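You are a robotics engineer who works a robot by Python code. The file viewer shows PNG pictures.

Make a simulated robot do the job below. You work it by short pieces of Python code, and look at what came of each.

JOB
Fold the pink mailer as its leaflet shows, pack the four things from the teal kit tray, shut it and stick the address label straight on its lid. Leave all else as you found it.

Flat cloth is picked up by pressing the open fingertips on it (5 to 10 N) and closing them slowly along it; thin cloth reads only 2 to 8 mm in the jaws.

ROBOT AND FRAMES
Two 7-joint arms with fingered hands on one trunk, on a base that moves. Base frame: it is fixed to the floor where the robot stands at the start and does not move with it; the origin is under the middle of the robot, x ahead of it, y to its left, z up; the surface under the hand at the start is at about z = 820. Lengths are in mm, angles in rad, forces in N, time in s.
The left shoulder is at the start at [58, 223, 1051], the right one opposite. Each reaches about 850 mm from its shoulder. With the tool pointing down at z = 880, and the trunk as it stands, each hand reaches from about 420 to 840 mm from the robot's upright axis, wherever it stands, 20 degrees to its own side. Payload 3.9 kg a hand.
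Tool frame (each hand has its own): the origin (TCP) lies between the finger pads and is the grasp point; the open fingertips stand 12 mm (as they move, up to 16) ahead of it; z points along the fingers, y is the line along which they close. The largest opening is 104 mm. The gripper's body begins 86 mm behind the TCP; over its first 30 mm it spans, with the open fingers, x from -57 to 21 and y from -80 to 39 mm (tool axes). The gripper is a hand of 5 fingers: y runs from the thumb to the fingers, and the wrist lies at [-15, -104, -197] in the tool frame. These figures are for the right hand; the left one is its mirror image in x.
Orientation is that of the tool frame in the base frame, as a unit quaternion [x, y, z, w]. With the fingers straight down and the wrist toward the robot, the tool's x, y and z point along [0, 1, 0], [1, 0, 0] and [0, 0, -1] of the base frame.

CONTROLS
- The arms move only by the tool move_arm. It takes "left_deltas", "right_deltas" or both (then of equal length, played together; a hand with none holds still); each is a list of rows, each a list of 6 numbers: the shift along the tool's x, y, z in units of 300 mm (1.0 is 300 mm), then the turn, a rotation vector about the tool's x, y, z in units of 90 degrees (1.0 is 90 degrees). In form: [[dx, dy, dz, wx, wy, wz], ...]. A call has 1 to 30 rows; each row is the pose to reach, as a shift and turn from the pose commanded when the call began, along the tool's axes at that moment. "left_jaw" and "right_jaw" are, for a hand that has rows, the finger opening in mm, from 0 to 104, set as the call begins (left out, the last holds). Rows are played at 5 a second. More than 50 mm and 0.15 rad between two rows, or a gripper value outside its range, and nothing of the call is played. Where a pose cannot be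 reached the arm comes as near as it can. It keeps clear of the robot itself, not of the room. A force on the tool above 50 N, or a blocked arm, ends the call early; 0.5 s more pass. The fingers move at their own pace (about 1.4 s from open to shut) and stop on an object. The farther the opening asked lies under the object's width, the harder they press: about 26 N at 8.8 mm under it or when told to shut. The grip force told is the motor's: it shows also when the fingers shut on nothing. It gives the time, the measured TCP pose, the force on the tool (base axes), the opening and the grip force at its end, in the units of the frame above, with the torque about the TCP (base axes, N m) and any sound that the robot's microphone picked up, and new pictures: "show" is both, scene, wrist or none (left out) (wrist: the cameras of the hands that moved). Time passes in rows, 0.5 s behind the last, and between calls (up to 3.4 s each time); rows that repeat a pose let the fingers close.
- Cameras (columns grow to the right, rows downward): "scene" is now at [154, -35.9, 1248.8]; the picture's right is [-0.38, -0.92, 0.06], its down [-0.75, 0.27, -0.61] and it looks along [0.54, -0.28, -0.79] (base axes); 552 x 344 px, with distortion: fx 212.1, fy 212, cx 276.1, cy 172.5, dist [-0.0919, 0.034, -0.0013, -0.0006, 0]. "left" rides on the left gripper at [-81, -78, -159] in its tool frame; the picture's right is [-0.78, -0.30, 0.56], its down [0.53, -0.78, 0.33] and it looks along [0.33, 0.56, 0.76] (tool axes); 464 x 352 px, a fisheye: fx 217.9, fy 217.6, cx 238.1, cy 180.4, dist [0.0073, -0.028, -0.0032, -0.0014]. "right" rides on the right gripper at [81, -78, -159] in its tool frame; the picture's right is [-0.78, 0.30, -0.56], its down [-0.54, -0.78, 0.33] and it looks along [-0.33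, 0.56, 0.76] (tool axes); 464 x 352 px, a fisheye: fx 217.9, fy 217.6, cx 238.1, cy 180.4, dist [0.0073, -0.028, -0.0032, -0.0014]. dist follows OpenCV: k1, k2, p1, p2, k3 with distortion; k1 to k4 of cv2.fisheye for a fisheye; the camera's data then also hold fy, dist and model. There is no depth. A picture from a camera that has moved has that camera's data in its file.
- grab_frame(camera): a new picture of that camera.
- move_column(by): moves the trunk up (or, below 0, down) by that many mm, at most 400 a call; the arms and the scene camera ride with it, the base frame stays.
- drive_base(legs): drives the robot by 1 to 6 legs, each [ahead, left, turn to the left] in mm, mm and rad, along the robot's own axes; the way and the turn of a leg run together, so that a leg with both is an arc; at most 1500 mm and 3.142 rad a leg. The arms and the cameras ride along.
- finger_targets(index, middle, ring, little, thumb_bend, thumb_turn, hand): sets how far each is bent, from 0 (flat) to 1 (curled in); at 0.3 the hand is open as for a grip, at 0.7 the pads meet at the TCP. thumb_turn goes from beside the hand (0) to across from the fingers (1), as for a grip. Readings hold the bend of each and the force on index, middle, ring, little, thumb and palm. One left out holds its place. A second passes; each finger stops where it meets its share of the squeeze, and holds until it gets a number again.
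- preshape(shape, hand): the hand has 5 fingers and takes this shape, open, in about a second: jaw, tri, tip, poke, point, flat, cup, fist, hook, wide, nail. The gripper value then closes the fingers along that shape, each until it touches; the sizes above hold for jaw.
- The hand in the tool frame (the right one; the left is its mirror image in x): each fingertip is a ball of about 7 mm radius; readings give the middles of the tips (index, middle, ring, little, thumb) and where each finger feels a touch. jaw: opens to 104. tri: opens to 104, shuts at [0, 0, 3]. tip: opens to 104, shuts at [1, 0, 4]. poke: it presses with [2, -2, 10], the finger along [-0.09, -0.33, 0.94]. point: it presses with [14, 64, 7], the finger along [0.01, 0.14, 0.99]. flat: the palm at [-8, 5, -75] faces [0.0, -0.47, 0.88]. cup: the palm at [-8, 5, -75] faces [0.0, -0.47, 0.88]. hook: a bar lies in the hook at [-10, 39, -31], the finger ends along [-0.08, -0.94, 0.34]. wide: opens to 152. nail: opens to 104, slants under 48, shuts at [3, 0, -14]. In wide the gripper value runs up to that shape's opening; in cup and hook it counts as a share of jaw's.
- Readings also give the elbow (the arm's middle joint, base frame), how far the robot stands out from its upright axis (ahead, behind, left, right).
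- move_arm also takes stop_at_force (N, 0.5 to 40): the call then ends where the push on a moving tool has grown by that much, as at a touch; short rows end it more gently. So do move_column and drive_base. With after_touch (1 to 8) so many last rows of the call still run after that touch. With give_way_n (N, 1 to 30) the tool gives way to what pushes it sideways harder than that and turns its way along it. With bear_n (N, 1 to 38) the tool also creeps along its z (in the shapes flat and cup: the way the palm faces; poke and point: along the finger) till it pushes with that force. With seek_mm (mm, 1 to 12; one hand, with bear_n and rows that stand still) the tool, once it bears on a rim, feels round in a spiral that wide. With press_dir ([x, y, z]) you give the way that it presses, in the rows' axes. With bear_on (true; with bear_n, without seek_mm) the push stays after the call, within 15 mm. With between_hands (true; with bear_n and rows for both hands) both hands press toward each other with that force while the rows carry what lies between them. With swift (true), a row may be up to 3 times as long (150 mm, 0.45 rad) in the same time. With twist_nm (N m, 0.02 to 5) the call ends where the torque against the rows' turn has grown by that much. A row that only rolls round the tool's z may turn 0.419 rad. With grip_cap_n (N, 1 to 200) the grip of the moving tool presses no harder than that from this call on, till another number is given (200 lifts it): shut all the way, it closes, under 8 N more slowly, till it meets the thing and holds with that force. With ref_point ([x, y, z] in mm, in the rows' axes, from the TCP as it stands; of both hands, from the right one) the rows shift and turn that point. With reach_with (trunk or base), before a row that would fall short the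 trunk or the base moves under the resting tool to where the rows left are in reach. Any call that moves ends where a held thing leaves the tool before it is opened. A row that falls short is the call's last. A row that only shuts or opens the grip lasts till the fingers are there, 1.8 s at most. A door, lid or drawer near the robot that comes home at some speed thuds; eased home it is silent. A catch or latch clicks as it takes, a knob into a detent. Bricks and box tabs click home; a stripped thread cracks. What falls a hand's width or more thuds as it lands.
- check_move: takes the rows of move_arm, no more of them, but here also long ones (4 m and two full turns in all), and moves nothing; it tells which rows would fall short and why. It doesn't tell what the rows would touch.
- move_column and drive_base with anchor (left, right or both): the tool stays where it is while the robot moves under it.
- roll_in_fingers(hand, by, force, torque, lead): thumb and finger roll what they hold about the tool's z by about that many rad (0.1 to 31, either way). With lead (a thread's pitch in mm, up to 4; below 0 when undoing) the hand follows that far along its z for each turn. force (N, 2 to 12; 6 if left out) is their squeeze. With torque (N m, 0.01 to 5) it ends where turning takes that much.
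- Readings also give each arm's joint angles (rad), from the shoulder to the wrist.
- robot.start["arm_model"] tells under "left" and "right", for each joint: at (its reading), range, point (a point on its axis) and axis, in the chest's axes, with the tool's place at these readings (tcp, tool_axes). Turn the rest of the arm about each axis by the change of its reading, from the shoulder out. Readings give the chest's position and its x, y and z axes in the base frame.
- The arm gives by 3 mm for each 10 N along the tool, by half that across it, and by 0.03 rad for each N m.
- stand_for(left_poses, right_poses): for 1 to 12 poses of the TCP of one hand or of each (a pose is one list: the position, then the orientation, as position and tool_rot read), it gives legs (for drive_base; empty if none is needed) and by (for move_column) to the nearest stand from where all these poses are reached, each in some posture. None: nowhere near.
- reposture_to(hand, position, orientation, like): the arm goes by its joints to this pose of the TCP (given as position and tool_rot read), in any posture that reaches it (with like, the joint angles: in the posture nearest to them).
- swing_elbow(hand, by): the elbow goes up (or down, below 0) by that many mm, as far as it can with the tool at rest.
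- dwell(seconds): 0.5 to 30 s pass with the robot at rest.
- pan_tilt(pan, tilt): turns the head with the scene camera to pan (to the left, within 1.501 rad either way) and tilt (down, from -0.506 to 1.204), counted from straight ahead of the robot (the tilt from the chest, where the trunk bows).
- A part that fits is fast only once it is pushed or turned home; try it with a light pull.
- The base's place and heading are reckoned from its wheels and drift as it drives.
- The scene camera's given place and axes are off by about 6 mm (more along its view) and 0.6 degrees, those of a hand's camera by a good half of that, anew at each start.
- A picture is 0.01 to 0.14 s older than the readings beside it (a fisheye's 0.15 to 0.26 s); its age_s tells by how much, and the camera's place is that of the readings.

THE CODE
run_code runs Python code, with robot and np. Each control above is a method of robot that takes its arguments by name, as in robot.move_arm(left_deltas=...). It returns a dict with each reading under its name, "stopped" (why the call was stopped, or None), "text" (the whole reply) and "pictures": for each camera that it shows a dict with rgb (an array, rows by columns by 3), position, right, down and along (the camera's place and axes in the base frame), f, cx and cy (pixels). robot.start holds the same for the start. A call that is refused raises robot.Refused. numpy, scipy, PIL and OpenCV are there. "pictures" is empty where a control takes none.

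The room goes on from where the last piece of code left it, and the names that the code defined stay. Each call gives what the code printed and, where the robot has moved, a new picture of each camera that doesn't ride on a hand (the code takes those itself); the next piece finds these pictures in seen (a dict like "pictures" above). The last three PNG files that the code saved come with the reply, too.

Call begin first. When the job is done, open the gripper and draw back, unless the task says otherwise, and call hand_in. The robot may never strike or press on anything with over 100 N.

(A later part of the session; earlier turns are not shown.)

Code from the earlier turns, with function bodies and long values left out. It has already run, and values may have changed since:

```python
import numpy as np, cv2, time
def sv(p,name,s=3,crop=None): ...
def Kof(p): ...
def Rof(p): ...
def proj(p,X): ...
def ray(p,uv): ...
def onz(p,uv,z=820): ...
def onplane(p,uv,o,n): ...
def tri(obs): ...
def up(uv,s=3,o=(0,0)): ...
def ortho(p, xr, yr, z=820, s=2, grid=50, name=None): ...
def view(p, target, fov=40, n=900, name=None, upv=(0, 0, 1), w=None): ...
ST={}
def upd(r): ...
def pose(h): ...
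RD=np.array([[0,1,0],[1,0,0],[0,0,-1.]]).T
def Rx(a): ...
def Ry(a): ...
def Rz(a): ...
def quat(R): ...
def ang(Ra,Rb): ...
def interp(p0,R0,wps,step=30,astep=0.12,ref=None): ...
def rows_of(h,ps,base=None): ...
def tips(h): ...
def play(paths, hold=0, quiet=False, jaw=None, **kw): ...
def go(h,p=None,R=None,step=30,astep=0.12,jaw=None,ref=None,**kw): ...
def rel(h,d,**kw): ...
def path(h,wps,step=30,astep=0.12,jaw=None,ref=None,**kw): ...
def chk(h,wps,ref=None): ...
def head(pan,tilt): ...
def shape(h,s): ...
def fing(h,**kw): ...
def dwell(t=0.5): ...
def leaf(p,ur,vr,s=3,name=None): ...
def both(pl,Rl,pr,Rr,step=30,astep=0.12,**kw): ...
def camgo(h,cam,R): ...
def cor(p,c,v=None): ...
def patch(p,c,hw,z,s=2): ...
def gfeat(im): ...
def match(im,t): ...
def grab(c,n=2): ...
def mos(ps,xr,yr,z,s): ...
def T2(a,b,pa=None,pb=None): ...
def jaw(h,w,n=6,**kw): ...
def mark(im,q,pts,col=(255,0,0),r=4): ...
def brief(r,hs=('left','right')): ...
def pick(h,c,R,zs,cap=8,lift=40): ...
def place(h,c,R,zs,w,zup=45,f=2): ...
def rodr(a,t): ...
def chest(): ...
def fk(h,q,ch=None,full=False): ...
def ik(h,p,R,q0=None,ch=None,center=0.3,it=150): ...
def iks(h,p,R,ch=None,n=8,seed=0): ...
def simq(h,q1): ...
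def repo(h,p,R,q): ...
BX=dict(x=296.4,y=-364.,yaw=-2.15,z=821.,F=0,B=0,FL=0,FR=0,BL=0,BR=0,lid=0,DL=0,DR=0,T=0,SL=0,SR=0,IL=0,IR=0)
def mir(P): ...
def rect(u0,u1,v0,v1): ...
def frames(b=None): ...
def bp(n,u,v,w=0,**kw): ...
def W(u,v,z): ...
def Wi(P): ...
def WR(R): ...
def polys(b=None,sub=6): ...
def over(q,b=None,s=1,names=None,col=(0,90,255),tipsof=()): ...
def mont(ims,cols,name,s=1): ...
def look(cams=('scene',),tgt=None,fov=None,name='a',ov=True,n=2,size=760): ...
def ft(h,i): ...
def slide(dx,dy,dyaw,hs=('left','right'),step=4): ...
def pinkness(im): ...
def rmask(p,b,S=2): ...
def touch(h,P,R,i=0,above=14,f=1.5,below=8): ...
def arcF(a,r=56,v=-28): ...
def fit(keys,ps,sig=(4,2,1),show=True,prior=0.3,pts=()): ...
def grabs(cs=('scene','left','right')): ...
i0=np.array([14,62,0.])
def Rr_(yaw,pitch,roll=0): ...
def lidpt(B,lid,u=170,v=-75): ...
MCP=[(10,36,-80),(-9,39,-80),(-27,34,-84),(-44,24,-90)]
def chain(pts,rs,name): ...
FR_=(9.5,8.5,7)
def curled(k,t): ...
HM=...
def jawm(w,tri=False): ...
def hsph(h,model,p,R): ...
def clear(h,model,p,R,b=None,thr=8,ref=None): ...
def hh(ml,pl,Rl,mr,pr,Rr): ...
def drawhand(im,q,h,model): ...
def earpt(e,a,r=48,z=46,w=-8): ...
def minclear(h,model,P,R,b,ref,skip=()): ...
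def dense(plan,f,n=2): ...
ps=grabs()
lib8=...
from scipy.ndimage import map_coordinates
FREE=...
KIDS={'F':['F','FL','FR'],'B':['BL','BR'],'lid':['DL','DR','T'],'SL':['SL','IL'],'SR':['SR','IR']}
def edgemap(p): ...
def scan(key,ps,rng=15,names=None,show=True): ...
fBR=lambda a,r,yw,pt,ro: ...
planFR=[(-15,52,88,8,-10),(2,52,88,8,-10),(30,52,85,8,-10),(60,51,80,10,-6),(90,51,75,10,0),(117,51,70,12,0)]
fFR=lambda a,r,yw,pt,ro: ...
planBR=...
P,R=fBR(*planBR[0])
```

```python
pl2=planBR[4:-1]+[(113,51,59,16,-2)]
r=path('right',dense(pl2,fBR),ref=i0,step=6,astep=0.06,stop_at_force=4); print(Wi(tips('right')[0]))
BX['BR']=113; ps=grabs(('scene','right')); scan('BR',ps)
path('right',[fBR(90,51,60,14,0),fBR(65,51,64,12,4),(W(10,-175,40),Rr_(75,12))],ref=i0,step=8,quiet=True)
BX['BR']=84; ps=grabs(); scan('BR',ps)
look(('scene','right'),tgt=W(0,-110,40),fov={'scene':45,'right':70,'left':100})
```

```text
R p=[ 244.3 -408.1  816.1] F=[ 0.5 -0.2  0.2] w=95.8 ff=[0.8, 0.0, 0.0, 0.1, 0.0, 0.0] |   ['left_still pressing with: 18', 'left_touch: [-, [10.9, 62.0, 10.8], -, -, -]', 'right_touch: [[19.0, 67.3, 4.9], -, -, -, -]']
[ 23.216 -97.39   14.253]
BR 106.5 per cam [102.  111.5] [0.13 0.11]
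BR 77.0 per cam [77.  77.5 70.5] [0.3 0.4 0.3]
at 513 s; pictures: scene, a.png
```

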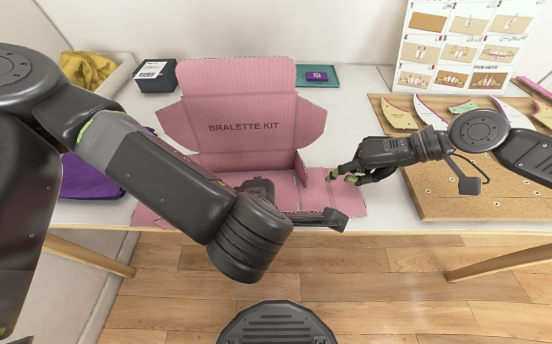

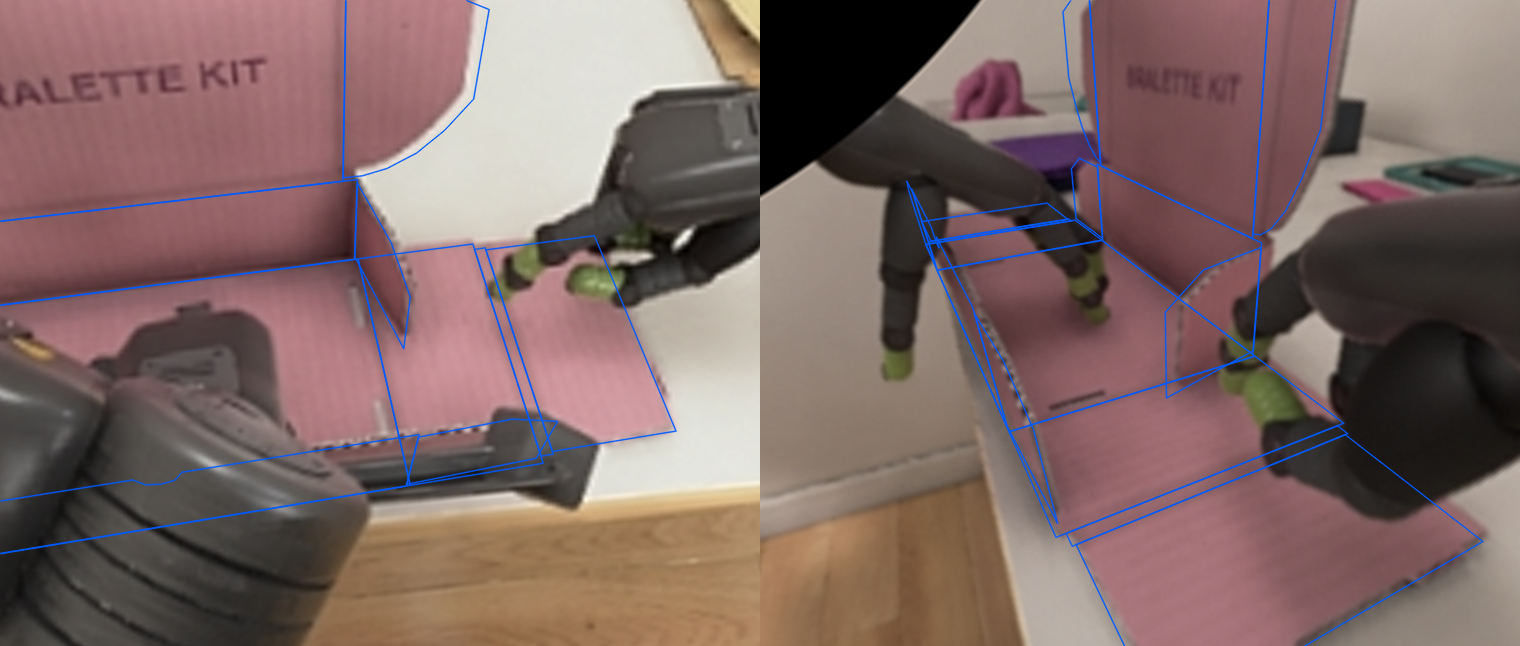

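```python
fit(['x','y','yaw','B'],ps,sig=(3,1.5))
path('right',[fBR(65,51,64,12,4)],ref=i0,step=10,quiet=True)
r=path('right',dense([(65,51,64,12,4),(90,51,60,14,2),(108,51,60,16,-2),(123,51,60,17,-3)],fBR),ref=i0,step=6,astep=0.06,stop_at_force=4); print(Wi(tips('right')[0]))
path('right',[fBR(95,51,60,14,0),fBR(70,51,64,12,4),(W(10,-175,40),Rr_(75,12))],ref=i0,step=8,quiet=True)
BX['BR']=84; ps=grabs(); fit(['x','y','yaw','B'],ps,sig=(3,1.5)); scan('BR',ps); scan('F',ps)
planFR=[(-15,52,88,8,-12),(2,52,88,8,-12),(30,52,85,8,-10),(60,51,80,10,-6),(90,51,75,10,0),(121,51,72,14,2)]
P,R=fFR(*planFR[0])
wp=[(W(0,-205,50),Rr_(85,10)),(W(-95,-200,45),R),(P,R)]
print(chk('right',wp+[fFR(*x) for x in planFR],ref=i0)[:200])
path('right',wp,ref=i0,step=15,quiet=True); go('right',P,R,ref=i0,quiet=True)
look(('scene','right'),tgt=W(-20,-110,40),fov={'scene':45,'right':70,'left':100})
```

```text
{'x': 231.53, 'y': -252.13, 'yaw': 3.11, 'B': 86.89} 561
R p=[ 247.9 -400.3  819. ] F=[-1.  -0.2  0. ] w=0.0 ff=[0.7, 0.0, 0.0, 0.0, 0.0, 0.0] |   ['left_still pressing with: 18', 'left_touch: [-, [10.9, 62.7, 11.5], -, -, -]', 'right_touch: [[9.2, 68.7, 4.3], -, -, -, -]']
[ 25.987 -89.436  18.318]
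{'x': 231.93, 'y': -251.72, 'yaw': 2.87, 'B': 86.97} 510
BR 83.0 per cam [84.  83.5 81.5] [0.35 0.45 0.22]
F 84.0 per cam [85.  83.5 84. ] [0.12 0.19 0.13]
every row is in reach
right fingertips at the last pose, as now bent (base frame): [[210.0, -344.0, 841.0], [212.0, -428.0, 880.0], [227.0, -435.0, 884.0], [239.0, -439.0, 888.0], [197.0, -378.0, 860.
at 530 s; pictures: scene, a.png
```

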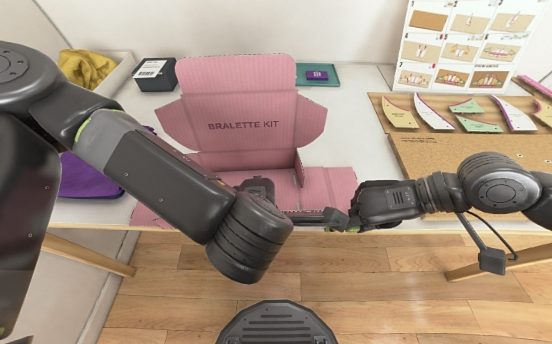

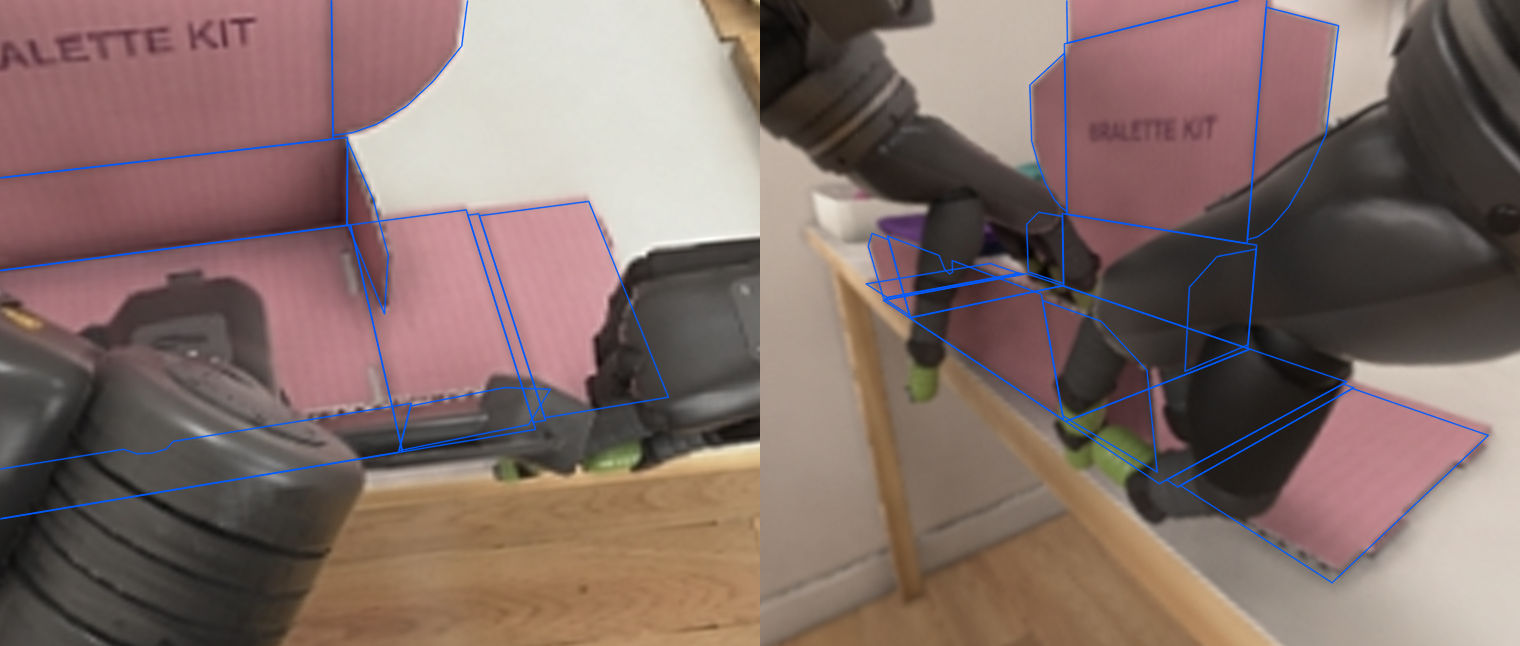

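```python
r=path('right',dense(planFR,fFR,3),ref=i0,step=6,astep=0.06,stop_at_force=4); print(Wi(tips('right')[0]))
if not r['stopped']:
    path('right',[fFR(95,51,75,10,0),fFR(70,51,78,10,-4),(W(-15,-185,45),Rr_(80,14))],ref=i0,step=8,quiet=True)
BX['FR']=84; ps=grabs(); fit(['x','y','yaw','B'],ps,sig=(3,1.5)); scan('FR',ps); scan('BR',ps); scan('F',ps)
look(('scene','right'),tgt=W(-20,-110,40),fov={'scene':45,'right':70,'left':100})
```

```text
R p=[ 209.2 -404.5  825.9] F=[ 0.3 -0.9  0.7] w=95.9 ff=[0.8, 0.1, 0.1, 0.1, 0.0, 0.1] |   ['left_still pressing with: 18', 'left_touch: [-, [10.7, 61.8, 10.6], -, -, -]', 'right_touch: [[18.0, 67.9, 6.6], -, -, -, -]']
[-25.11  -90.167  20.921]
{'x': 231.93, 'y': -251.67, 'yaw': 2.93, 'B': 86.8} 483
FR 84.0 per cam [86.5 84.  90.5] [0.1  0.35 0.  ]
BR 83.0 per cam [83.5 83.5 81. ] [0.32 0.48 0.2 ]
F 82.5 per cam [85. 81. 75.] [0.03 0.08 0.02]
at 545 s; pictures: scene, a.png
```

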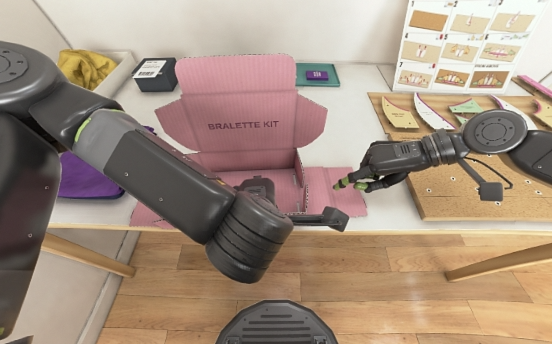

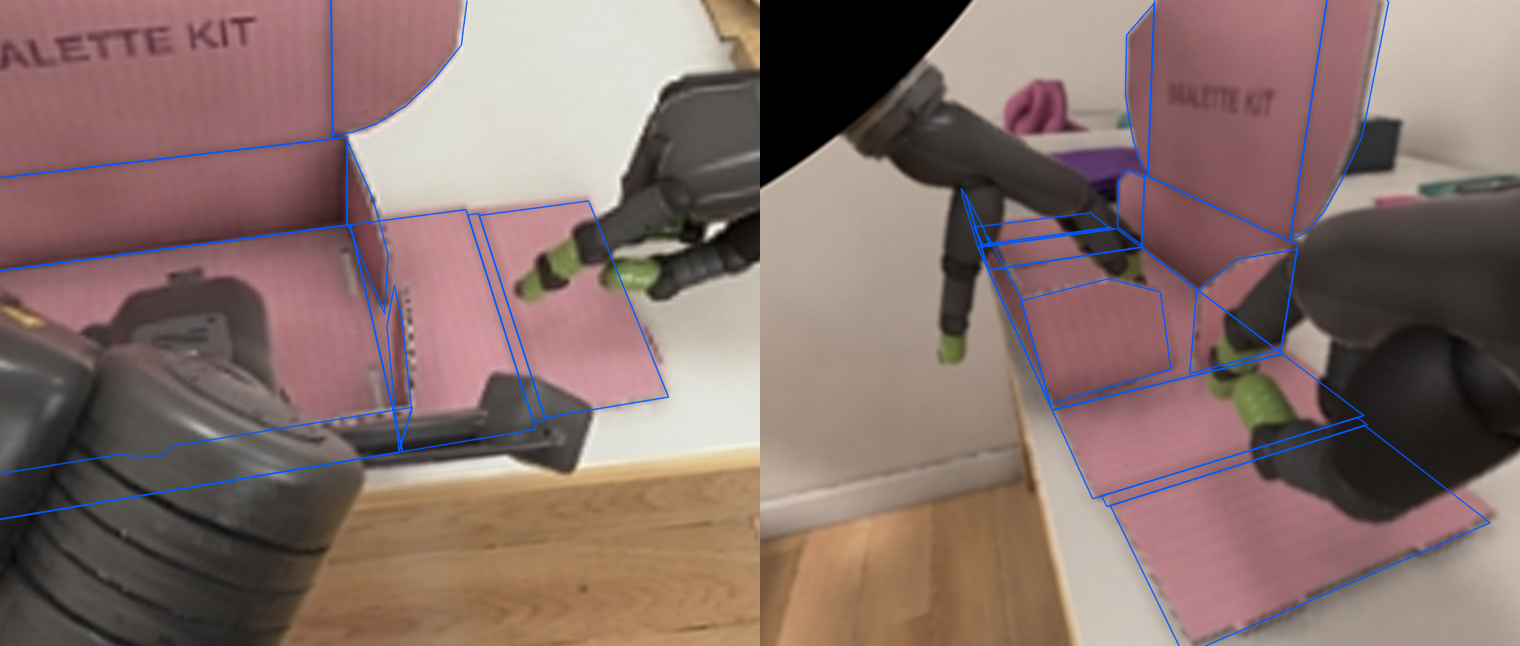

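```python
go('right',W(-20,-260,130),Rr_(55,10),ref=i0,quiet=True)
rel('left',(0,0,25),step=8,quiet=True); rel('left',(-5,0,85),step=15,quiet=True)
i0L=np.array([-14,62,0.])
def Rl_(yaw,pitch,roll=0): return Rz(BX['yaw'])@Ry(roll)@Rz(-yaw)@Ry(-pitch)@RD
go('left',W(-10,215,135),Rl_(65,8),ref=i0L)
shape('left','point'); shape('right','jaw'); jaw('right',104,3)
ps=grabs(); fit(['x','y','yaw','B'],ps,sig=(3,1.5))
for k in ('F','FR','BR','FL','BL'): scan(k,ps)
look(('scene','left'),tgt=W(0,0,40),fov={'scene':65,'right':70,'left':100})
print(chk('right',[(W(-70,-20,120),Rr_(5,0)),(W(-70,-20,13),Rr_(5,0))])[:200],ST['right_joint angles'],ST['left_joint angles'])
```

```text
off target left [ 0.7 -0.2 -8.3] 0.04
L p=[ 175.6 -228.   937.9] F=[ 0.  -0.9  0.2] w=96.0 ff=[0.0, 0.1, 0.0, 0.0, 0.1, 0.0] |   ['left hand out of reach, approached as far as the arm can: row 3 (row 3: joint 4 at its end (1 is at the shoulder); short by 30.0 mm and 0.105 rad)']
  off target left [ -19.  -251.3   -8.5] 0.966
{'x': 230.75, 'y': -251.89, 'yaw': 3.08, 'B': 86.59} 699
F 82.0 per cam [82.5 80.5 83.5] [0.3  0.35 0.27]
FR 81.5 per cam [87.5 81.5 81. ] [0.11 0.33 0.09]
BR 84.5 per cam [84.  85.  82.5] [0.33 0.42 0.19]
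FL 0.0 per cam [ 3.  -1.5  2. ] [0.16 0.3  0.24]
BL 0.5 per cam [-15.  -15.    0.5] [0.   0.   0.03]
right hand would fall short: row 1 (row 1: joint 4 at its end (1 is at the shoulder); short by 171.0 mm and 0.506 rad; another posture of the arm reaches the last pose; with reach_with the robot looks [1.656, 1.566, -1.182, 2.224, 2.032, -1.031, -0.377] [2.175, 0.674, -1.536, 2.512, 1.342, -1.566, 1.731]
at 557 s; pictures: scene, a.png
```

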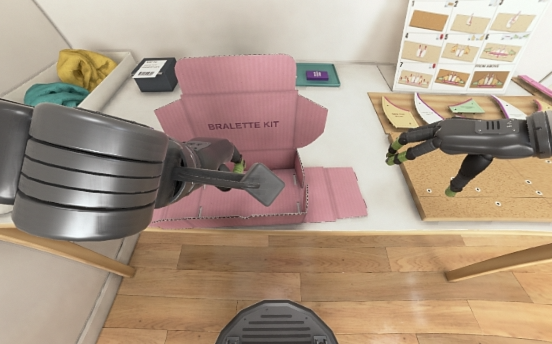

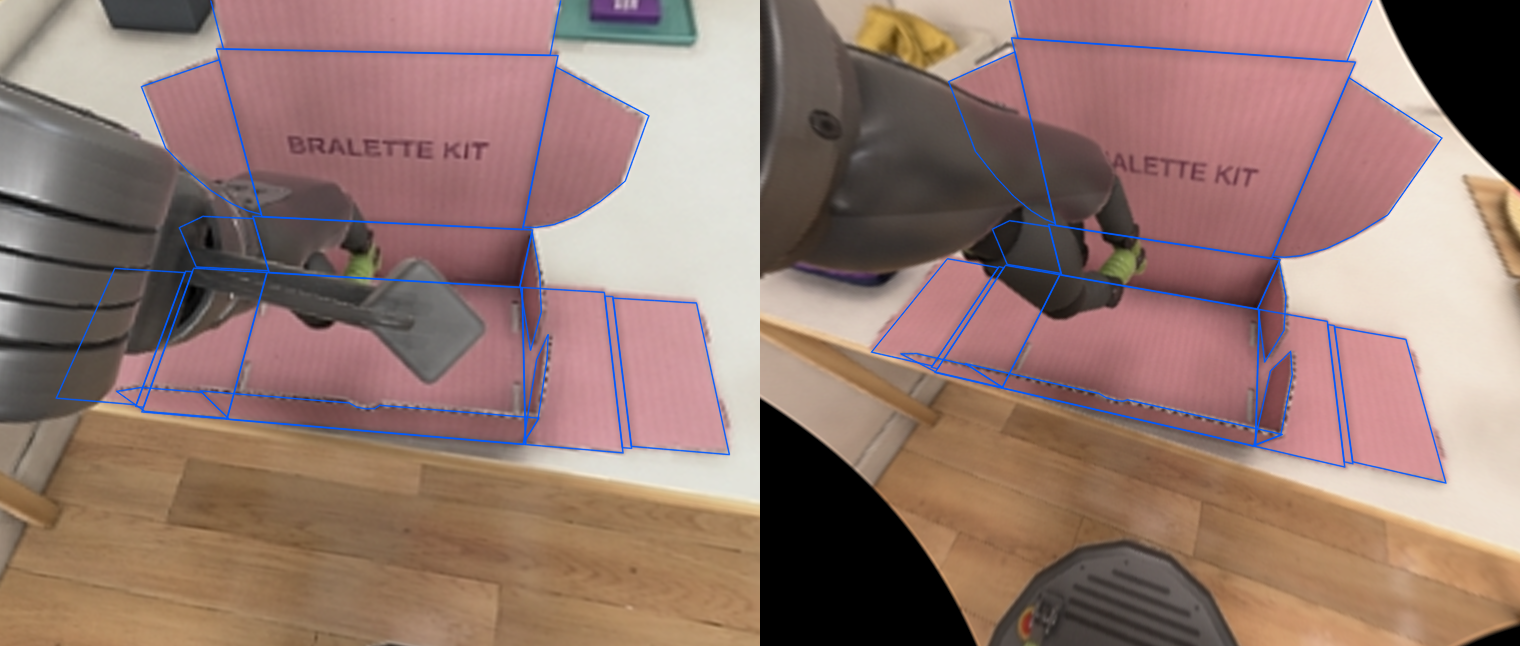

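```python
r=upd(robot.drive_base(legs=[[-125,45,0]],anchor='both')); brief(r); print(ST['robot x, y, heading'])
go('left',W(-10,215,135),Rl_(65,8),ref=i0L)
head(0,0.6)
ps=grabs(); fit(['x','y','yaw','B'],ps,sig=(4,1.5))
wp=[(W(-65,-150,115),Rr_(25,0)),(W(-65,-20,110),Rr_(8,0)),(W(-65,-20,25),Rr_(8,0))]
print(chk('right',wp)[:200])
for P,R in wp: print(clear('right',jawm(104),P,R))
```

```text
L p=[ 177.4 -227.4  936.1] F=[0.  0.6 0.1] w=0.1 ff=[0.1, 0.0, 0.1, 0.0, 0.0, 0.0] | R p=[ 208.8 -567.6  939.5] F=[0.2 0.4 0.8] w=102.9 ff=[0.0, 0.0, 0.1, 0.0, 0.0, 0.0] |   
[-305.2, -266.7, -0.001]
L p=[191.7  25.5 946.2] F=[-0.2  0.2 -0.8] w=0.1 ff=[0.1, 0.0, 0.1, 0.1, 0.1, 0.0] |   
{'x': 234.72, 'y': -251.09, 'yaw': 2.93, 'B': 86.74} 510
every row is in reach
right fingertips at the last pose, as now bent (base frame): [[223.0, -259.0, 840.0], [229.0, -275.0, 840.0], [233.0, -291.0, 844.0], [234.0, -308.0, 863.0], [111.0, -287.0, 843.
at 564 s; pictures: scene
```

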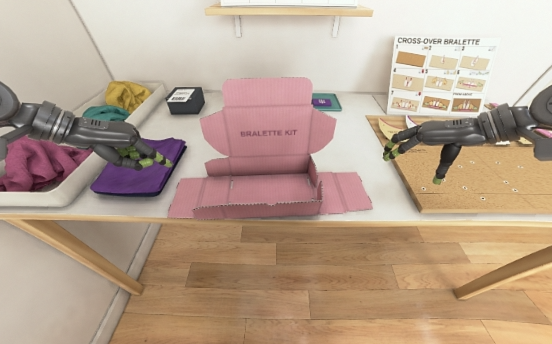

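```python
path('right',wp,step=20,quiet=True)
go('right',W(-65,-20,8),Rr_(8,0),step=1.5,stop_at_force=2)
r=upd(robot.move_arm(right_deltas=[[0]*6]*7,bear_n=12,bear_on=True)); brief(r,['right'])
planBL=[(-18,52,82,8,12),(2,52,80,8,12),(25,52,76,8,12),(45,51,70,10,10),(65,51,64,12,8),(85,51,60,14,4),(105,51,60,16,-1),(123,51,60,17,-3)]
fBL=lambda a,r,yw,pt,ro:(earpt('BL',a,r,15),Rl_(yw,pt,ro))
planFL=[(-15,52,88,8,-16),(2,52,88,8,-14),(30,52,85,8,-12),(60,51,80,10,-8),(90,51,75,10,-2),(123,51,72,14,2)]
fFL=lambda a,r,yw,pt,ro:(earpt('FL',a,r,15),Rl_(yw,pt,ro))
for pl,f,k in ((planBL,fBL,'BL'),(planFL,fFL,'FL')):
    for x in pl:
        P,R=f(*x); print(x[0],np.round(Wi(P)),clear('left','point',P,R,{'BL':84,k:max(x[0],0)},ref=i0L),hh('point',P-R@i0L,R,jawm(104),*pose('right')))
P,R=fBL(*planBL[0]); wp=[(W(40,225,100),R),(W(100,205,50),R),(P,R)]
print(chk('left',wp+[fBL(*x) for x in planBL]+[fFL(*x) for x in planFL],ref=i0L)[:200])
print([clear('left','point',a,b,ref=i0L) for a,b in wp])
```

```text
R p=[ 170.9 -275.2  834.9] F=[0.  0.4 1.3] w=102.9 ff=[0.0, 0.9, 0.0, 0.1, 0.0, 0.1] |  STOP stopped in row 10 (right hand): the force on the tool changed by as mu ['right_touch: [-, [-8.1, 61.8, 12.1], -, -, -]']
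R p=[ 171.8 -275.3  833.2] F=[-3.2 -1.3 11.7] w=102.9 ff=[0.0, 12.5, 0.1, 0.0, 0.0, 0.0] |   ['left_mean force: [0.07, -0.03, 0.12]', 'right_mean force: [-1.97, -1.18, 9.57]', 'right_still pressing with: 12', 'right_touch: [-, [-9.5, 61.4, 11.6], -, -, -]']
-18 [ 96. 157.  15.]  hands i2/f0_1:178
2 [ 79. 163.  16.] i2/BL:0 i1/BL:1 i0/BL:3 hands i2/f0_1:174
25 [ 58. 161.  17.] i2/BL:0 i1/BL:2 i0/BL:6 i2/SL:8 hands i2/f0_1:164
45 [ 42. 152.  18.] i2/BL:0 i1/BL:2 i0/BL:7 hands i2/f0_1:150
65 [ 30. 139.  19.] i2/BL:0 i1/BL:3 hands i2/f0_1:134
85 [ 22. 123.  19.] i2/BL:0 i1/BL:4 hands i2/f0_1:117
105 [ 21. 105.  19.] i2/BL:0 i1/BL:6 hands i2/f0_1:99
123 [25. 89. 19.] i2/BL:0 i1/BL:7 hands i2/f0_1:85
-15 [-95. 159.  13.]  hands palm/cam:140
2 [-80. 163.  15.] i2/FL:0 i1/FL:1 i0/FL:2 hands palm/cam:148
30 [-55. 160.  19.] i2/FL:0 i1/FL:2 i0/FL:6 hands palm/cam:155
60 [-34. 143.  22.] i2/FL:0 i1/FL:3 hands i2/f0_1:136
90 [-23. 118.  23.] i2/FL:0 i1/FL:3 hands i2/f0_1:110
123 [-27.  89.  23.] i2/FL:0 i1/FL:4 hands i2/f0_1:82
every row is in reach
left fingertips at the last pose, as now bent (base frame): [[203.0, -161.0, 840.0], [198.0, -80.0, 882.0], [211.0, -71.0, 887.0], [222.0, -66.0, 889.0], [187.0, -131.0, 862.0]]
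['', '', '']
at 573 s; pictures: scene
```

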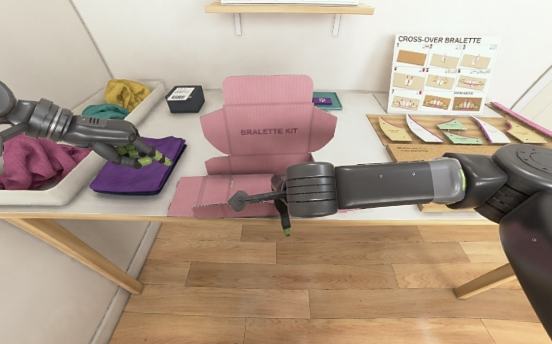

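```python
path('left',wp,ref=i0L,step=15,quiet=True); go('left',*fBL(*planBL[0]),ref=i0L,quiet=True); print(ST['left_elbow'])
ps=grabs(); fit(['x','y','yaw','B'],ps,sig=(3,1.5))
r=path('left',dense(planBL,fBL,2),ref=i0L,step=6,astep=0.06,stop_at_force=4); print(Wi(tips('left')[0]),ST['left_elbow'])
if not r['stopped']:
    path('left',[fBL(95,51,60,14,0),fBL(70,51,64,12,4),(W(10,175,40),Rl_(75,12))],ref=i0L,step=8,quiet=True)
BX['BL']=84; ps=grabs(); fit(['x','y','yaw','B'],ps,sig=(3,1.5)); scan('BL',ps); scan('F',ps)
look(('scene','left'),tgt=W(0,110,40),fov={'scene':45,'right':70,'left':70})
```

```text
[46.0, 111.2, 1015.5]
{'x': 232.2, 'y': -250.29, 'yaw': 3.08, 'B': 86.71} 423
L p=[ 232.2 -103.1  819.1] F=[-0.8  0.5  0.3] w=96.2 ff=[1.0, 0.0, 0.1, 0.0, 0.1, 0.0] |   ['left_touch: [[-10.2, 69.0, 4.9], -, -, -, -]', 'right_still pressing with: 12', 'right_touch: [-, [-9.2, 62.3, 11.1], -, -, -]']
[25.855 88.456 18.49 ] [-75.6, 236.7, 1010.2]
{'x': 231.88, 'y': -249.49, 'yaw': 2.84, 'B': 86.64} 418
BL 81.5 per cam [81.5 81.5 81.5] [0.15 0.36 0.37]
F 82.0 per cam [82.5 82.  81.5] [0.11 0.22 0.28]
at 589 s; pictures: scene, a.png
```

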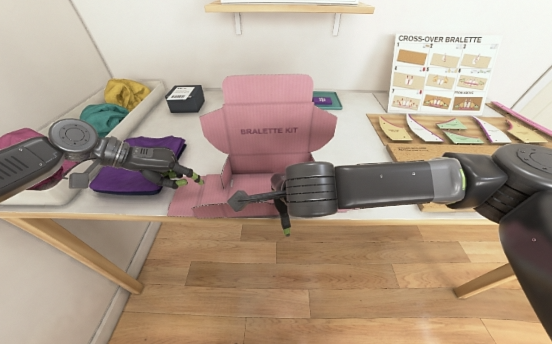

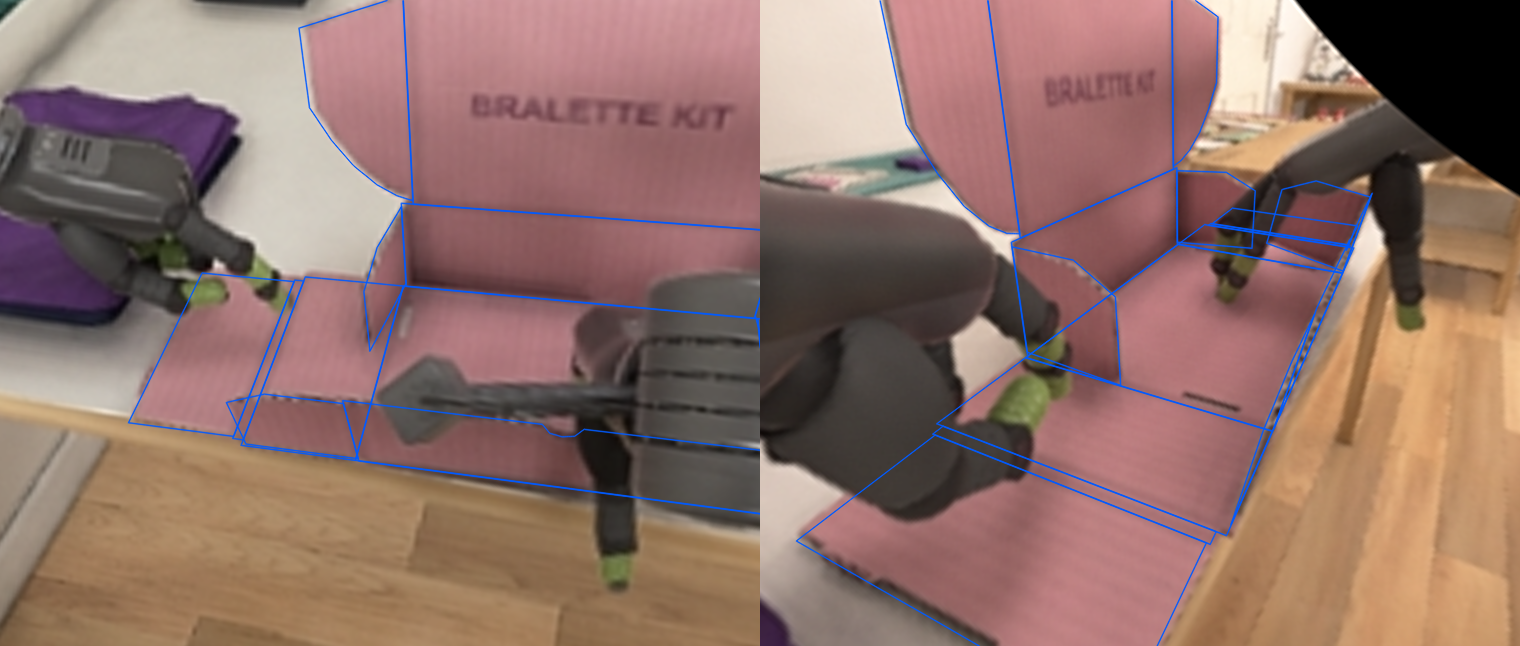

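```python
planFL[-1]=(125,51,72,14,2)
P,R=fFL(*planFL[0])
wp=[(W(0,205,55),Rl_(85,10)),(W(-97,202,50),R),(P,R)]
print([clear('left','point',a,b,ref=i0L) for a,b in wp],chk('left',wp,ref=i0L)[:50])
path('left',wp,ref=i0L,step=15,quiet=True); go('left',P,R,ref=i0L,quiet=True)
r=path('left',dense(planFL,fFL,3),ref=i0L,step=6,astep=0.06,stop_at_force=4); print(Wi(tips('left')[0]))
if not r['stopped']:
    path('left',[fFL(95,51,75,10,0),fFL(70,51,78,10,-4),(W(-15,190,60),Rl_(80,14))],ref=i0L,step=8,quiet=True)
BX['FL']=84; ps=grabs(); fit(['x','y','yaw','B'],ps,sig=(3,1.5)); scan('FL',ps); scan('BL',ps); scan('F',ps)
look(('scene','left'),tgt=W(0,110,40),fov={'scene':45,'right':70,'left':70})
```

```text
['', '', ''] every row is in reach
left fingertips at the last 
L p=[189.5 -98.9 826.4] F=[0.9 1.4 0.8] w=96.2 ff=[0.9, 0.0, 0.0, 0.1, 0.0, 0.1] |   ['left_touch: [[-18.0, 67.6, 4.6], -, -, -, -]', 'right_still pressing with: 12', 'right_touch: [-, [-9.0, 61.1, 10.9], -, -, -]']
[-28.708  89.758  20.975]
{'x': 232.16, 'y': -250.11, 'yaw': 2.91, 'B': 86.61} 369
FL 86.0 per cam [88.5 85.5 86. ] [0.07 0.21 0.35]
BL 82.0 per cam [80.  83.5 80. ] [0.13 0.23 0.4 ]
F 82.0 per cam [83.5 82.  81.5] [0.01 0.17 0.19]
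at 602 s; pictures: scene, a.png
```

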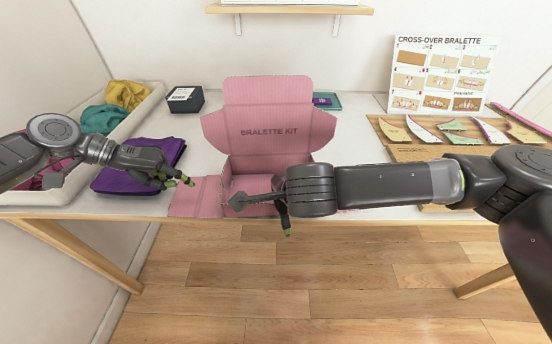

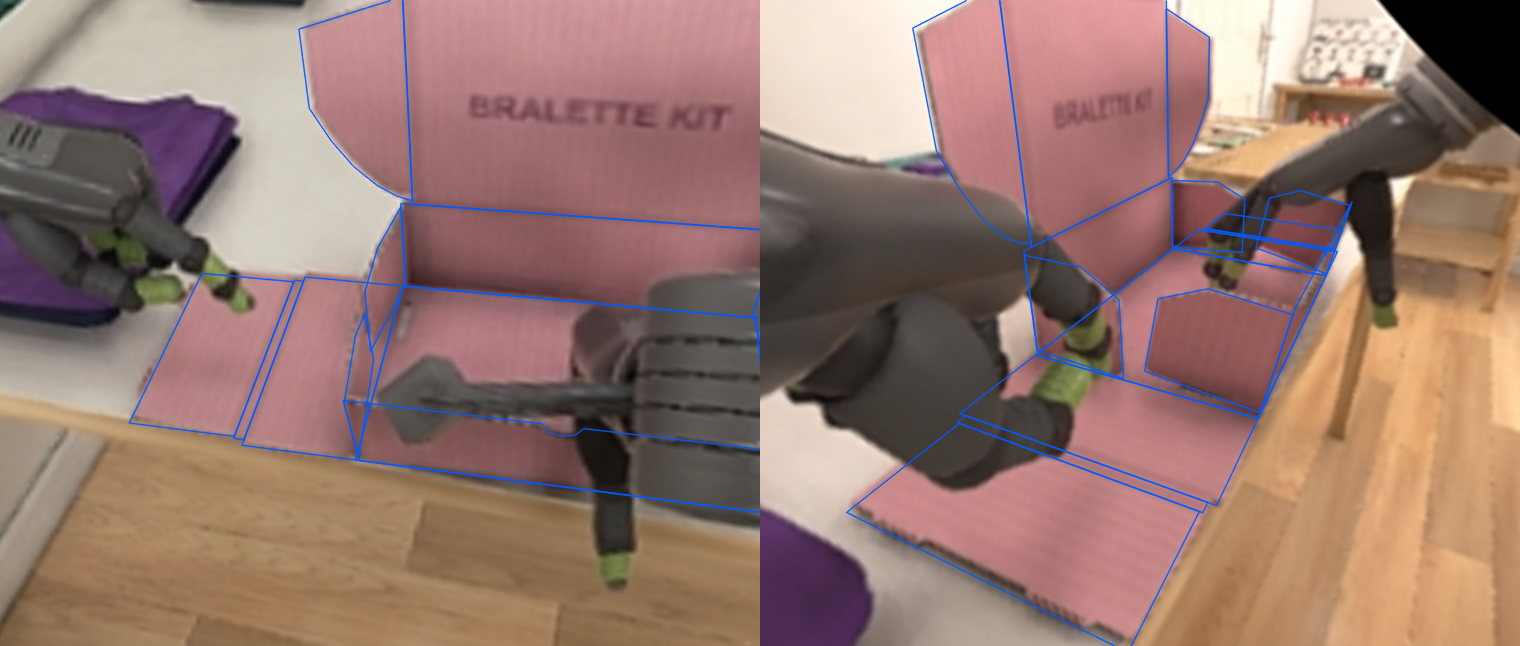

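```python
go('left',W(-40,260,110),Rl_(60,14),ref=i0L,quiet=True)
rel('right',(0,0,8),step=3,quiet=True)
go('right',(160,-240,842),Rz(-1)@RD,step=8,quiet=True); print(Wi(tips('right')))
go('right',(110,-240,842),Rz(-1)@RD,step=4); print(Wi(tips('right')))
ps=grabs(); fit(['x','y','yaw'],ps,sig=(6,3,1.5))
look(('scene','left'),tgt=W(0,0,40),fov={'scene':70,'right':70,'left':90})
```

```text
off target right [-0.4  0.  -7.3] 0.023
[[ -13.003   16.098   18.694]
 [ -11.901   -0.808   18.135]
 [ -12.625  -16.905   21.888]
 [ -15.686  -33.295   41.154]
 [-129.692   18.266   21.941]]
R p=[ 108.8 -241.3  841.8] F=[0.1 0.1 0. ] w=103.0 ff=[0.0, 0.0, 0.0, 0.8, 0.0, 0.0] |   ['right_touch: [-, -, -, [-45.5, 33.3, -45.5], -]']
[[ -65.826   17.076   18.306]
 [ -64.725    0.17    17.768]
 [ -65.444  -15.923   21.544]
 [ -68.587  -30.876   40.439]
 [-182.51    19.248   21.725]]
{'x': 221.85, 'y': -249.91, 'yaw': 2.29} 592
at 609 s; pictures: scene, a.png
```

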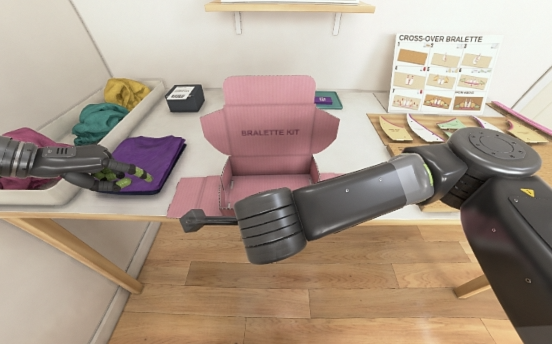

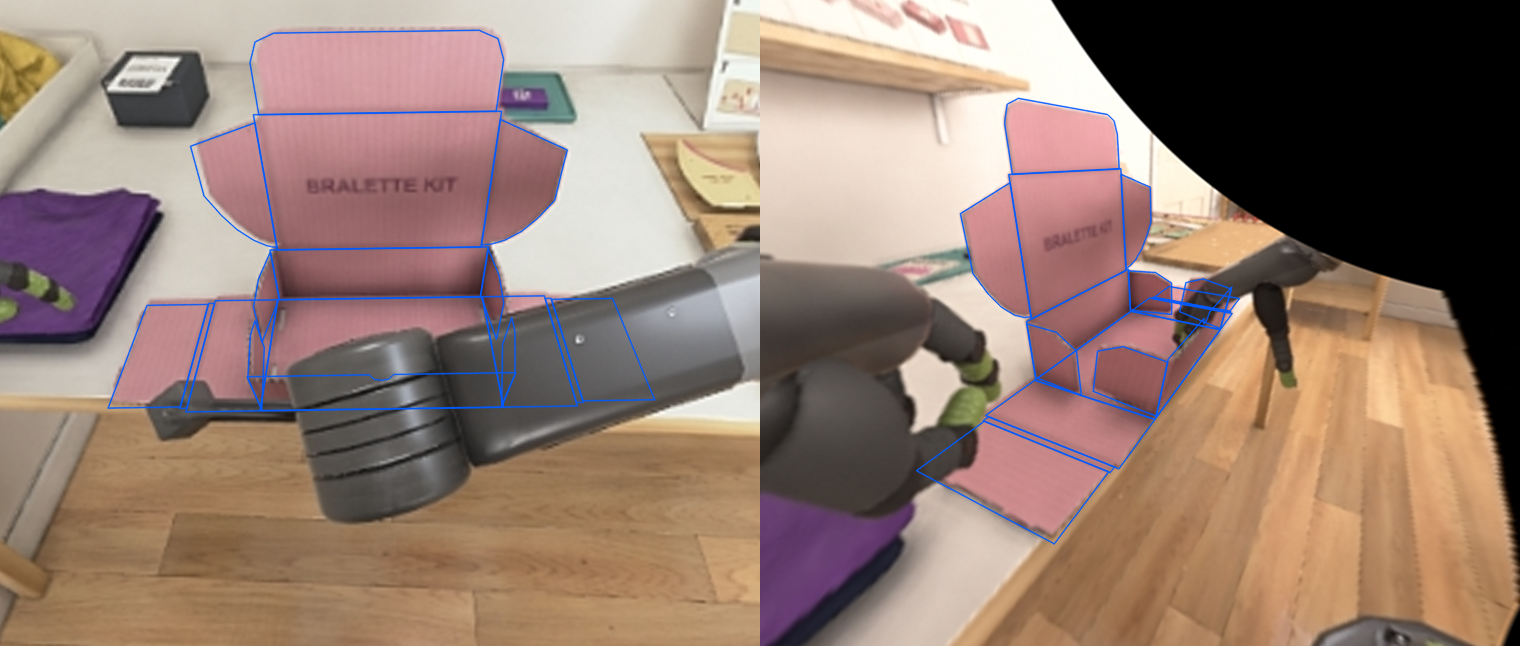

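```python
r=upd(robot.drive_base(legs=[[-50,0,0]],anchor='both')); print(ST['robot x, y, heading'])
p,R=pose('right'); go('right',p+[-29,0,0],R,step=4)
go('right',p+[30,-25,3],Rz(8)@RD,step=10,quiet=True)
BX['x']-=28
ps=grabs(); fit(['x','y','yaw'],ps,sig=(6,3,1.5)); scan('F',ps)
shape('left','nail'); jaw('left',40,8,grip_cap_n=200)
for i in range(2): fing('left',index=0,middle=0,ring=0,little=0); dwell(0.6)
print(ST['left_fingertips'])
go('right',W(-52,-20,22),Rr_(8,0),quiet=True)
go('right',W(-52,-20,8),Rr_(8,0),step=1.5,stop_at_force=2)
r=upd(robot.move_arm(right_deltas=[[0]*6]*7,bear_n=14,bear_on=True)); brief(r,['right'])
S=grab('scene',2); print(onz(S,[(175,217),(360,220)],820)); ortho(S,(80,330),(-560,60),z=821,s=2,name='a');
```

```text
[-351.2, -267.9, 0.009]
R p=[  79.1 -240.8  842.1] F=[0.1 0.3 0.5] w=101.7 ff=[0.0, 0.1, 0.0, 0.5, 0.0, 0.1] |   ['right_touch: [-, -, -, [-46.2, 33.6, -45.4], -]']
{'x': 197.43, 'y': -250.31, 'yaw': 1.15} 488
F 74.0 per cam [75.  73.5 74. ] [0.16 0.14 0.18]
[[-11.6, 95.4, -25.0], [11.6, 83.7, -8.1], [30.8, 74.7, -11.6], [49.4, 61.0, -28.2], [-0.5, -28.1, -15.2]]
R p=[ 146.  -271.9  834.2] F=[-0.3  0.2  1.5] w=95.0 ff=[0.0, 0.8, 0.0, 0.0, 0.1, 0.0] |  STOP stopped in row 7 (right hand): the force on the tool changed by as muc ['right_touch: [-, [-9.9, 62.5, 11.5], -, -, -]']
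R p=[ 147.2 -270.8  833.4] F=[-4.5 -2.1 15.6] w=94.9 ff=[0.0, 15.0, 0.0, 0.0, 0.0, 0.0] |   ['left_mean force: [-0.11, -0.27, 0.1]', 'right_mean force: [-2.75, -1.92, 11.23]', 'right_still pressing with: 14', 'right_touch: [-, [-10.6, 61.1, 11.2], -, -, -]']
[[ 103.935  -20.887  820.   ]
 [  95.484 -465.633  820.   ]]
at 627 s; pictures: scene, a.png
```

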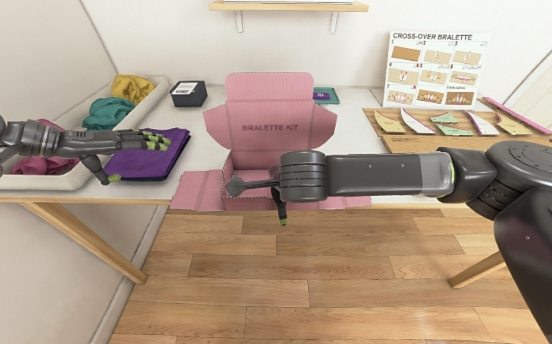

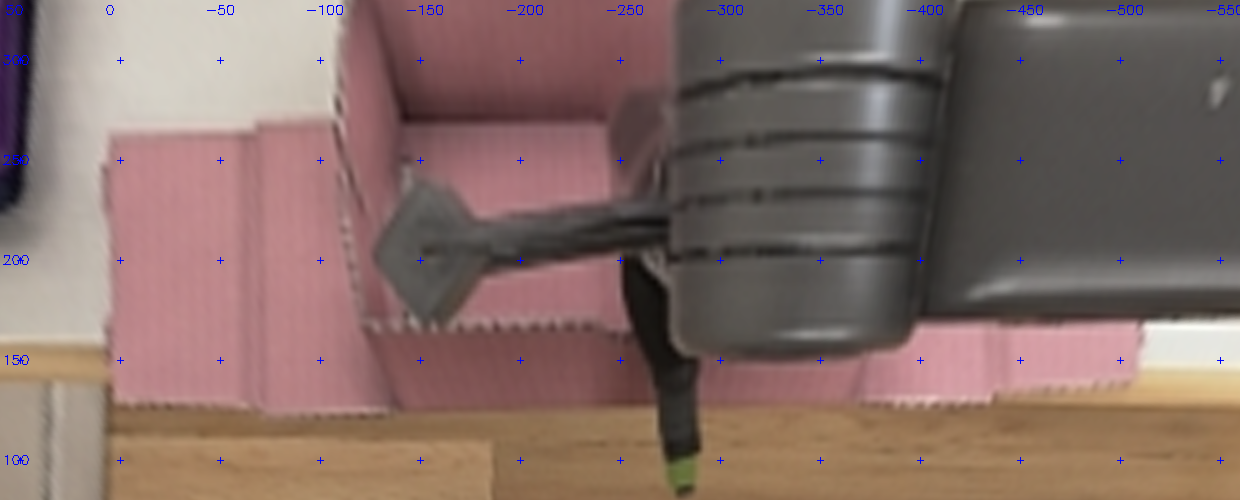

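```python
print(ST['left_fingertips']); thL=ft('left',4)
def fl_(t): 
    C=[]
    for k,x in enumerate([(11,96,-25),(-11,107,-20),(-33,97,-23),(-53,75,-34)]):
        m=np.array(MCP[k],float);x=np.array(x,float); C+=chain([m,m+(x-m)*0.5,m+(x-m)*0.8,x],FR_,'f%d_'%k)
    return C+t
HM['hook']=fl_(chain([(0,-25,-98),(0,-45,-52),(0,-47.6,-15),(0,-28,-15)],(15,10,8),'t'))
Rh=Rl_(15,22)
wp=[(W(-110,250,60),Rh),(W(-100,240,-11),Rh)]
print(chk('left',wp,ref=thL)[:100])
path('left',wp,ref=thL,step=15)
ps=grabs(); fit(['x','y','yaw','B'],ps,sig=(3,1.5)); scan('F',ps); scan('FL',ps); scan('FR',ps)
for a in (0,20,40,60,75,90):
    b={'SL':a,'IL':min(a,30)*0.9}
    P=bp('IL',-60,238,-8.5,**b); print(a,np.round(Wi(P)),clear('left','hook',P,Rh,b,ref=thL),hh('hook',P-Rh@thL,Rh,jawm(104),*pose('right')))
look(('scene','left'),tgt=W(-30,150,30),fov={'scene':50,'right':70,'left':90})
```

```text
[[-11.6, 95.4, -25.0], [10.6, 105.8, -19.3], [32.6, 96.6, -23.9], [54.9, 76.3, -37.4], [-0.5, -28.1, -15.2]]
every row is in reach
left fingertips at the last pose, as now bent (base frame): [[200.0, -50.0, 86
L p=[125.2 -18.9 805.1] F=[-0.3  0.   0.7] w=110.2 ff=[0.1, 0.0, 0.0, 0.0, 0.0, 0.0] |   ['right_still pressing with: 14', 'right_touch: [-, [-10.2, 63.2, 12.5], -, -, -]']
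{'x': 197.8, 'y': -249.97, 'yaw': 0.93, 'B': 86.39} 366
F 81.0 per cam [81. 82. 80.] [0.08 0.06 0.2 ]
FL 87.0 per cam [88.  71.  86.5] [0.15 0.1  0.4 ]
FR 96.5 per cam [66.5 96.5 66.5] [0.   0.02 0.  ]
0 [-60. 238.  -7.] t2/IL:-0 t1/IL:5 f3_2/table:7 hands cam/cam:99
20 [-60. 228.  52.] t2/IL:-0 t1/IL:6 hands cam/cam:74
40 [-60. 196.  94.] t2/IL:0 hands cam/cam:51
60 [-60. 160. 117.] t2/IL:-0 t1/IL:7 hands cam/cam:35
75 [-60. 128. 125.] t2/IL:-0 t1/IL:5 hands cam/cam:27
90 [-60.  96. 125.] t2/IL:-0 t1/IL:4 hands cam/wrist:24
at 636 s; pictures: scene, a.png
```

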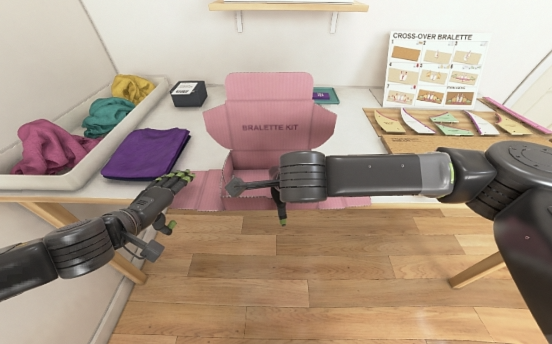

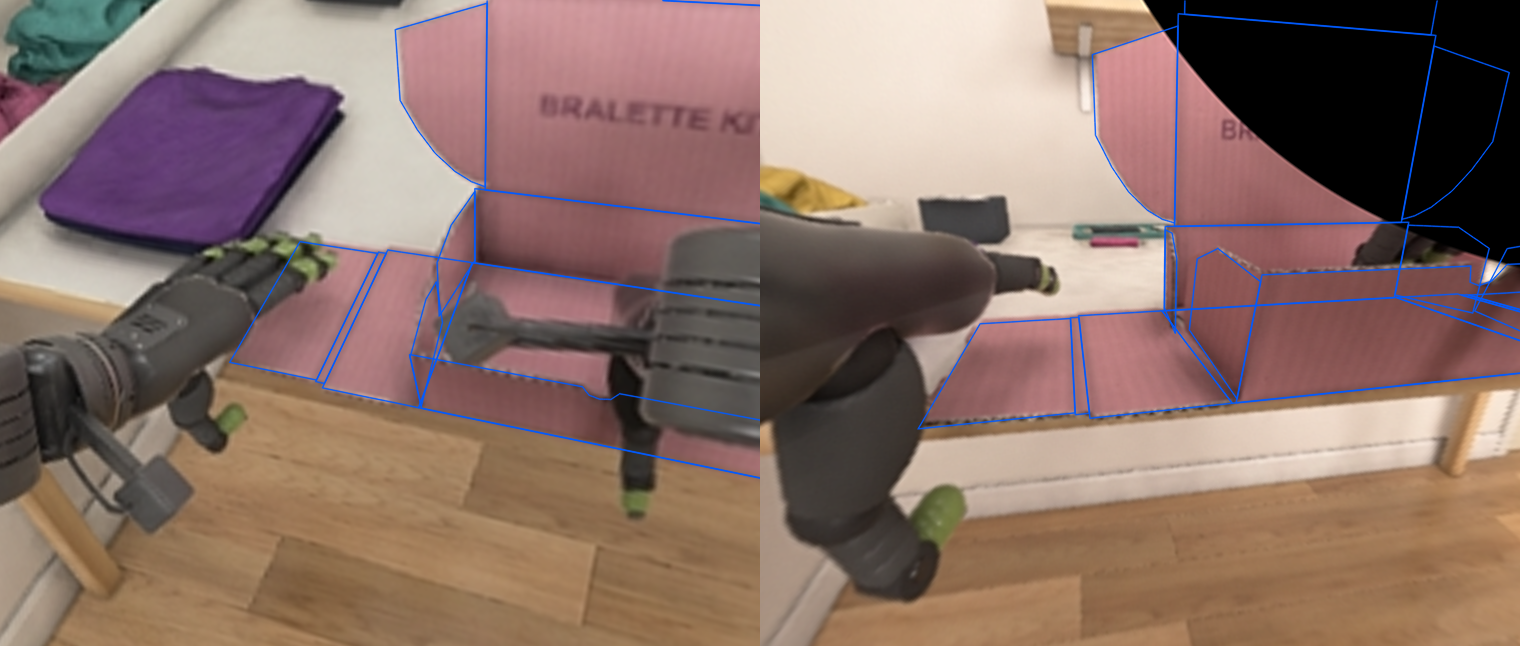

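```python
BX['FR']=82
def hk(a,yw,vv=232,u=-56): 
    b={'SL':a,'IL':min(a,30)*0.8}; return bp('IL',u,vv,-8.5,**b),Rl_(yw,22)
for a,yw in ((0,25),(20,30),(40,38),(60,45),(75,50),(90,52)):
    P,R=hk(a,yw); print(a,clear('left','hook',P,R,{'SL':a,'IL':min(a,30)*0.8},ref=thL),hh('hook',P-R@thL,R,jawm(104),*pose('right')))
go('left',W(-85,240,-11),Rl_(25,22),ref=thL,quiet=True)
go('left',W(-58,232,-10),Rl_(25,22),ref=thL,step=5,stop_at_force=3)
r=path('left',dense([(0,25),(20,30),(40,38),(55,44)],hk,4),ref=thL,step=6,stop_at_force=5)
BX.update(SL=52,IL=22)
ps=grabs(); fit(['x','y','yaw','SL','IL','B'],ps,sig=(4,1.5))
look(('scene','left'),tgt=W(-20,130,50),fov={'scene':40,'right':70,'left':80})
```

```text
0 t1/IL:-1 t2/IL:-0 hands cam/cam:115
20 t2/IL:-0 t0/IL:1 t1/IL:1 hands cam/cam:107
40 t2/IL:-0 t0/IL:5 t1/IL:8 hands cam/cam:102
60 t2/IL:-0 hands cam/cam:92
75 t2/IL:-0 hands f0_2/palm:76
90 t2/IL:-0 t1/IL:8 hands cam/cam:59
L p=[167.  -30.4 806.6] F=[-0.8  0.1  0. ] w=110.2 ff=[0.0, 0.0, 0.0, 0.1, 0.0, 0.0] |   ['right_still pressing with: 14', 'right_touch: [-, [-9.8, 61.9, 12.4], -, -, -]']
L p=[ 161.1 -100.4  922.5] F=[-0.8  1.3  0.1] w=110.7 ff=[0.1, 0.0, 0.1, 0.0, 1.2, 0.0] |   ['left_touch: [-, -, -, -, [-5.2, -23.5, -11.4]]', 'right_still pressing with: 14', 'right_touch: [-, [-10.0, 61.9, 10.5], -, -, -]']
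{'x': 196.16, 'y': -251.43, 'yaw': 1.41, 'SL': 60.57, 'IL': 9.88, 'B': 83.34} 597
at 652 s; pictures: scene, a.png
```

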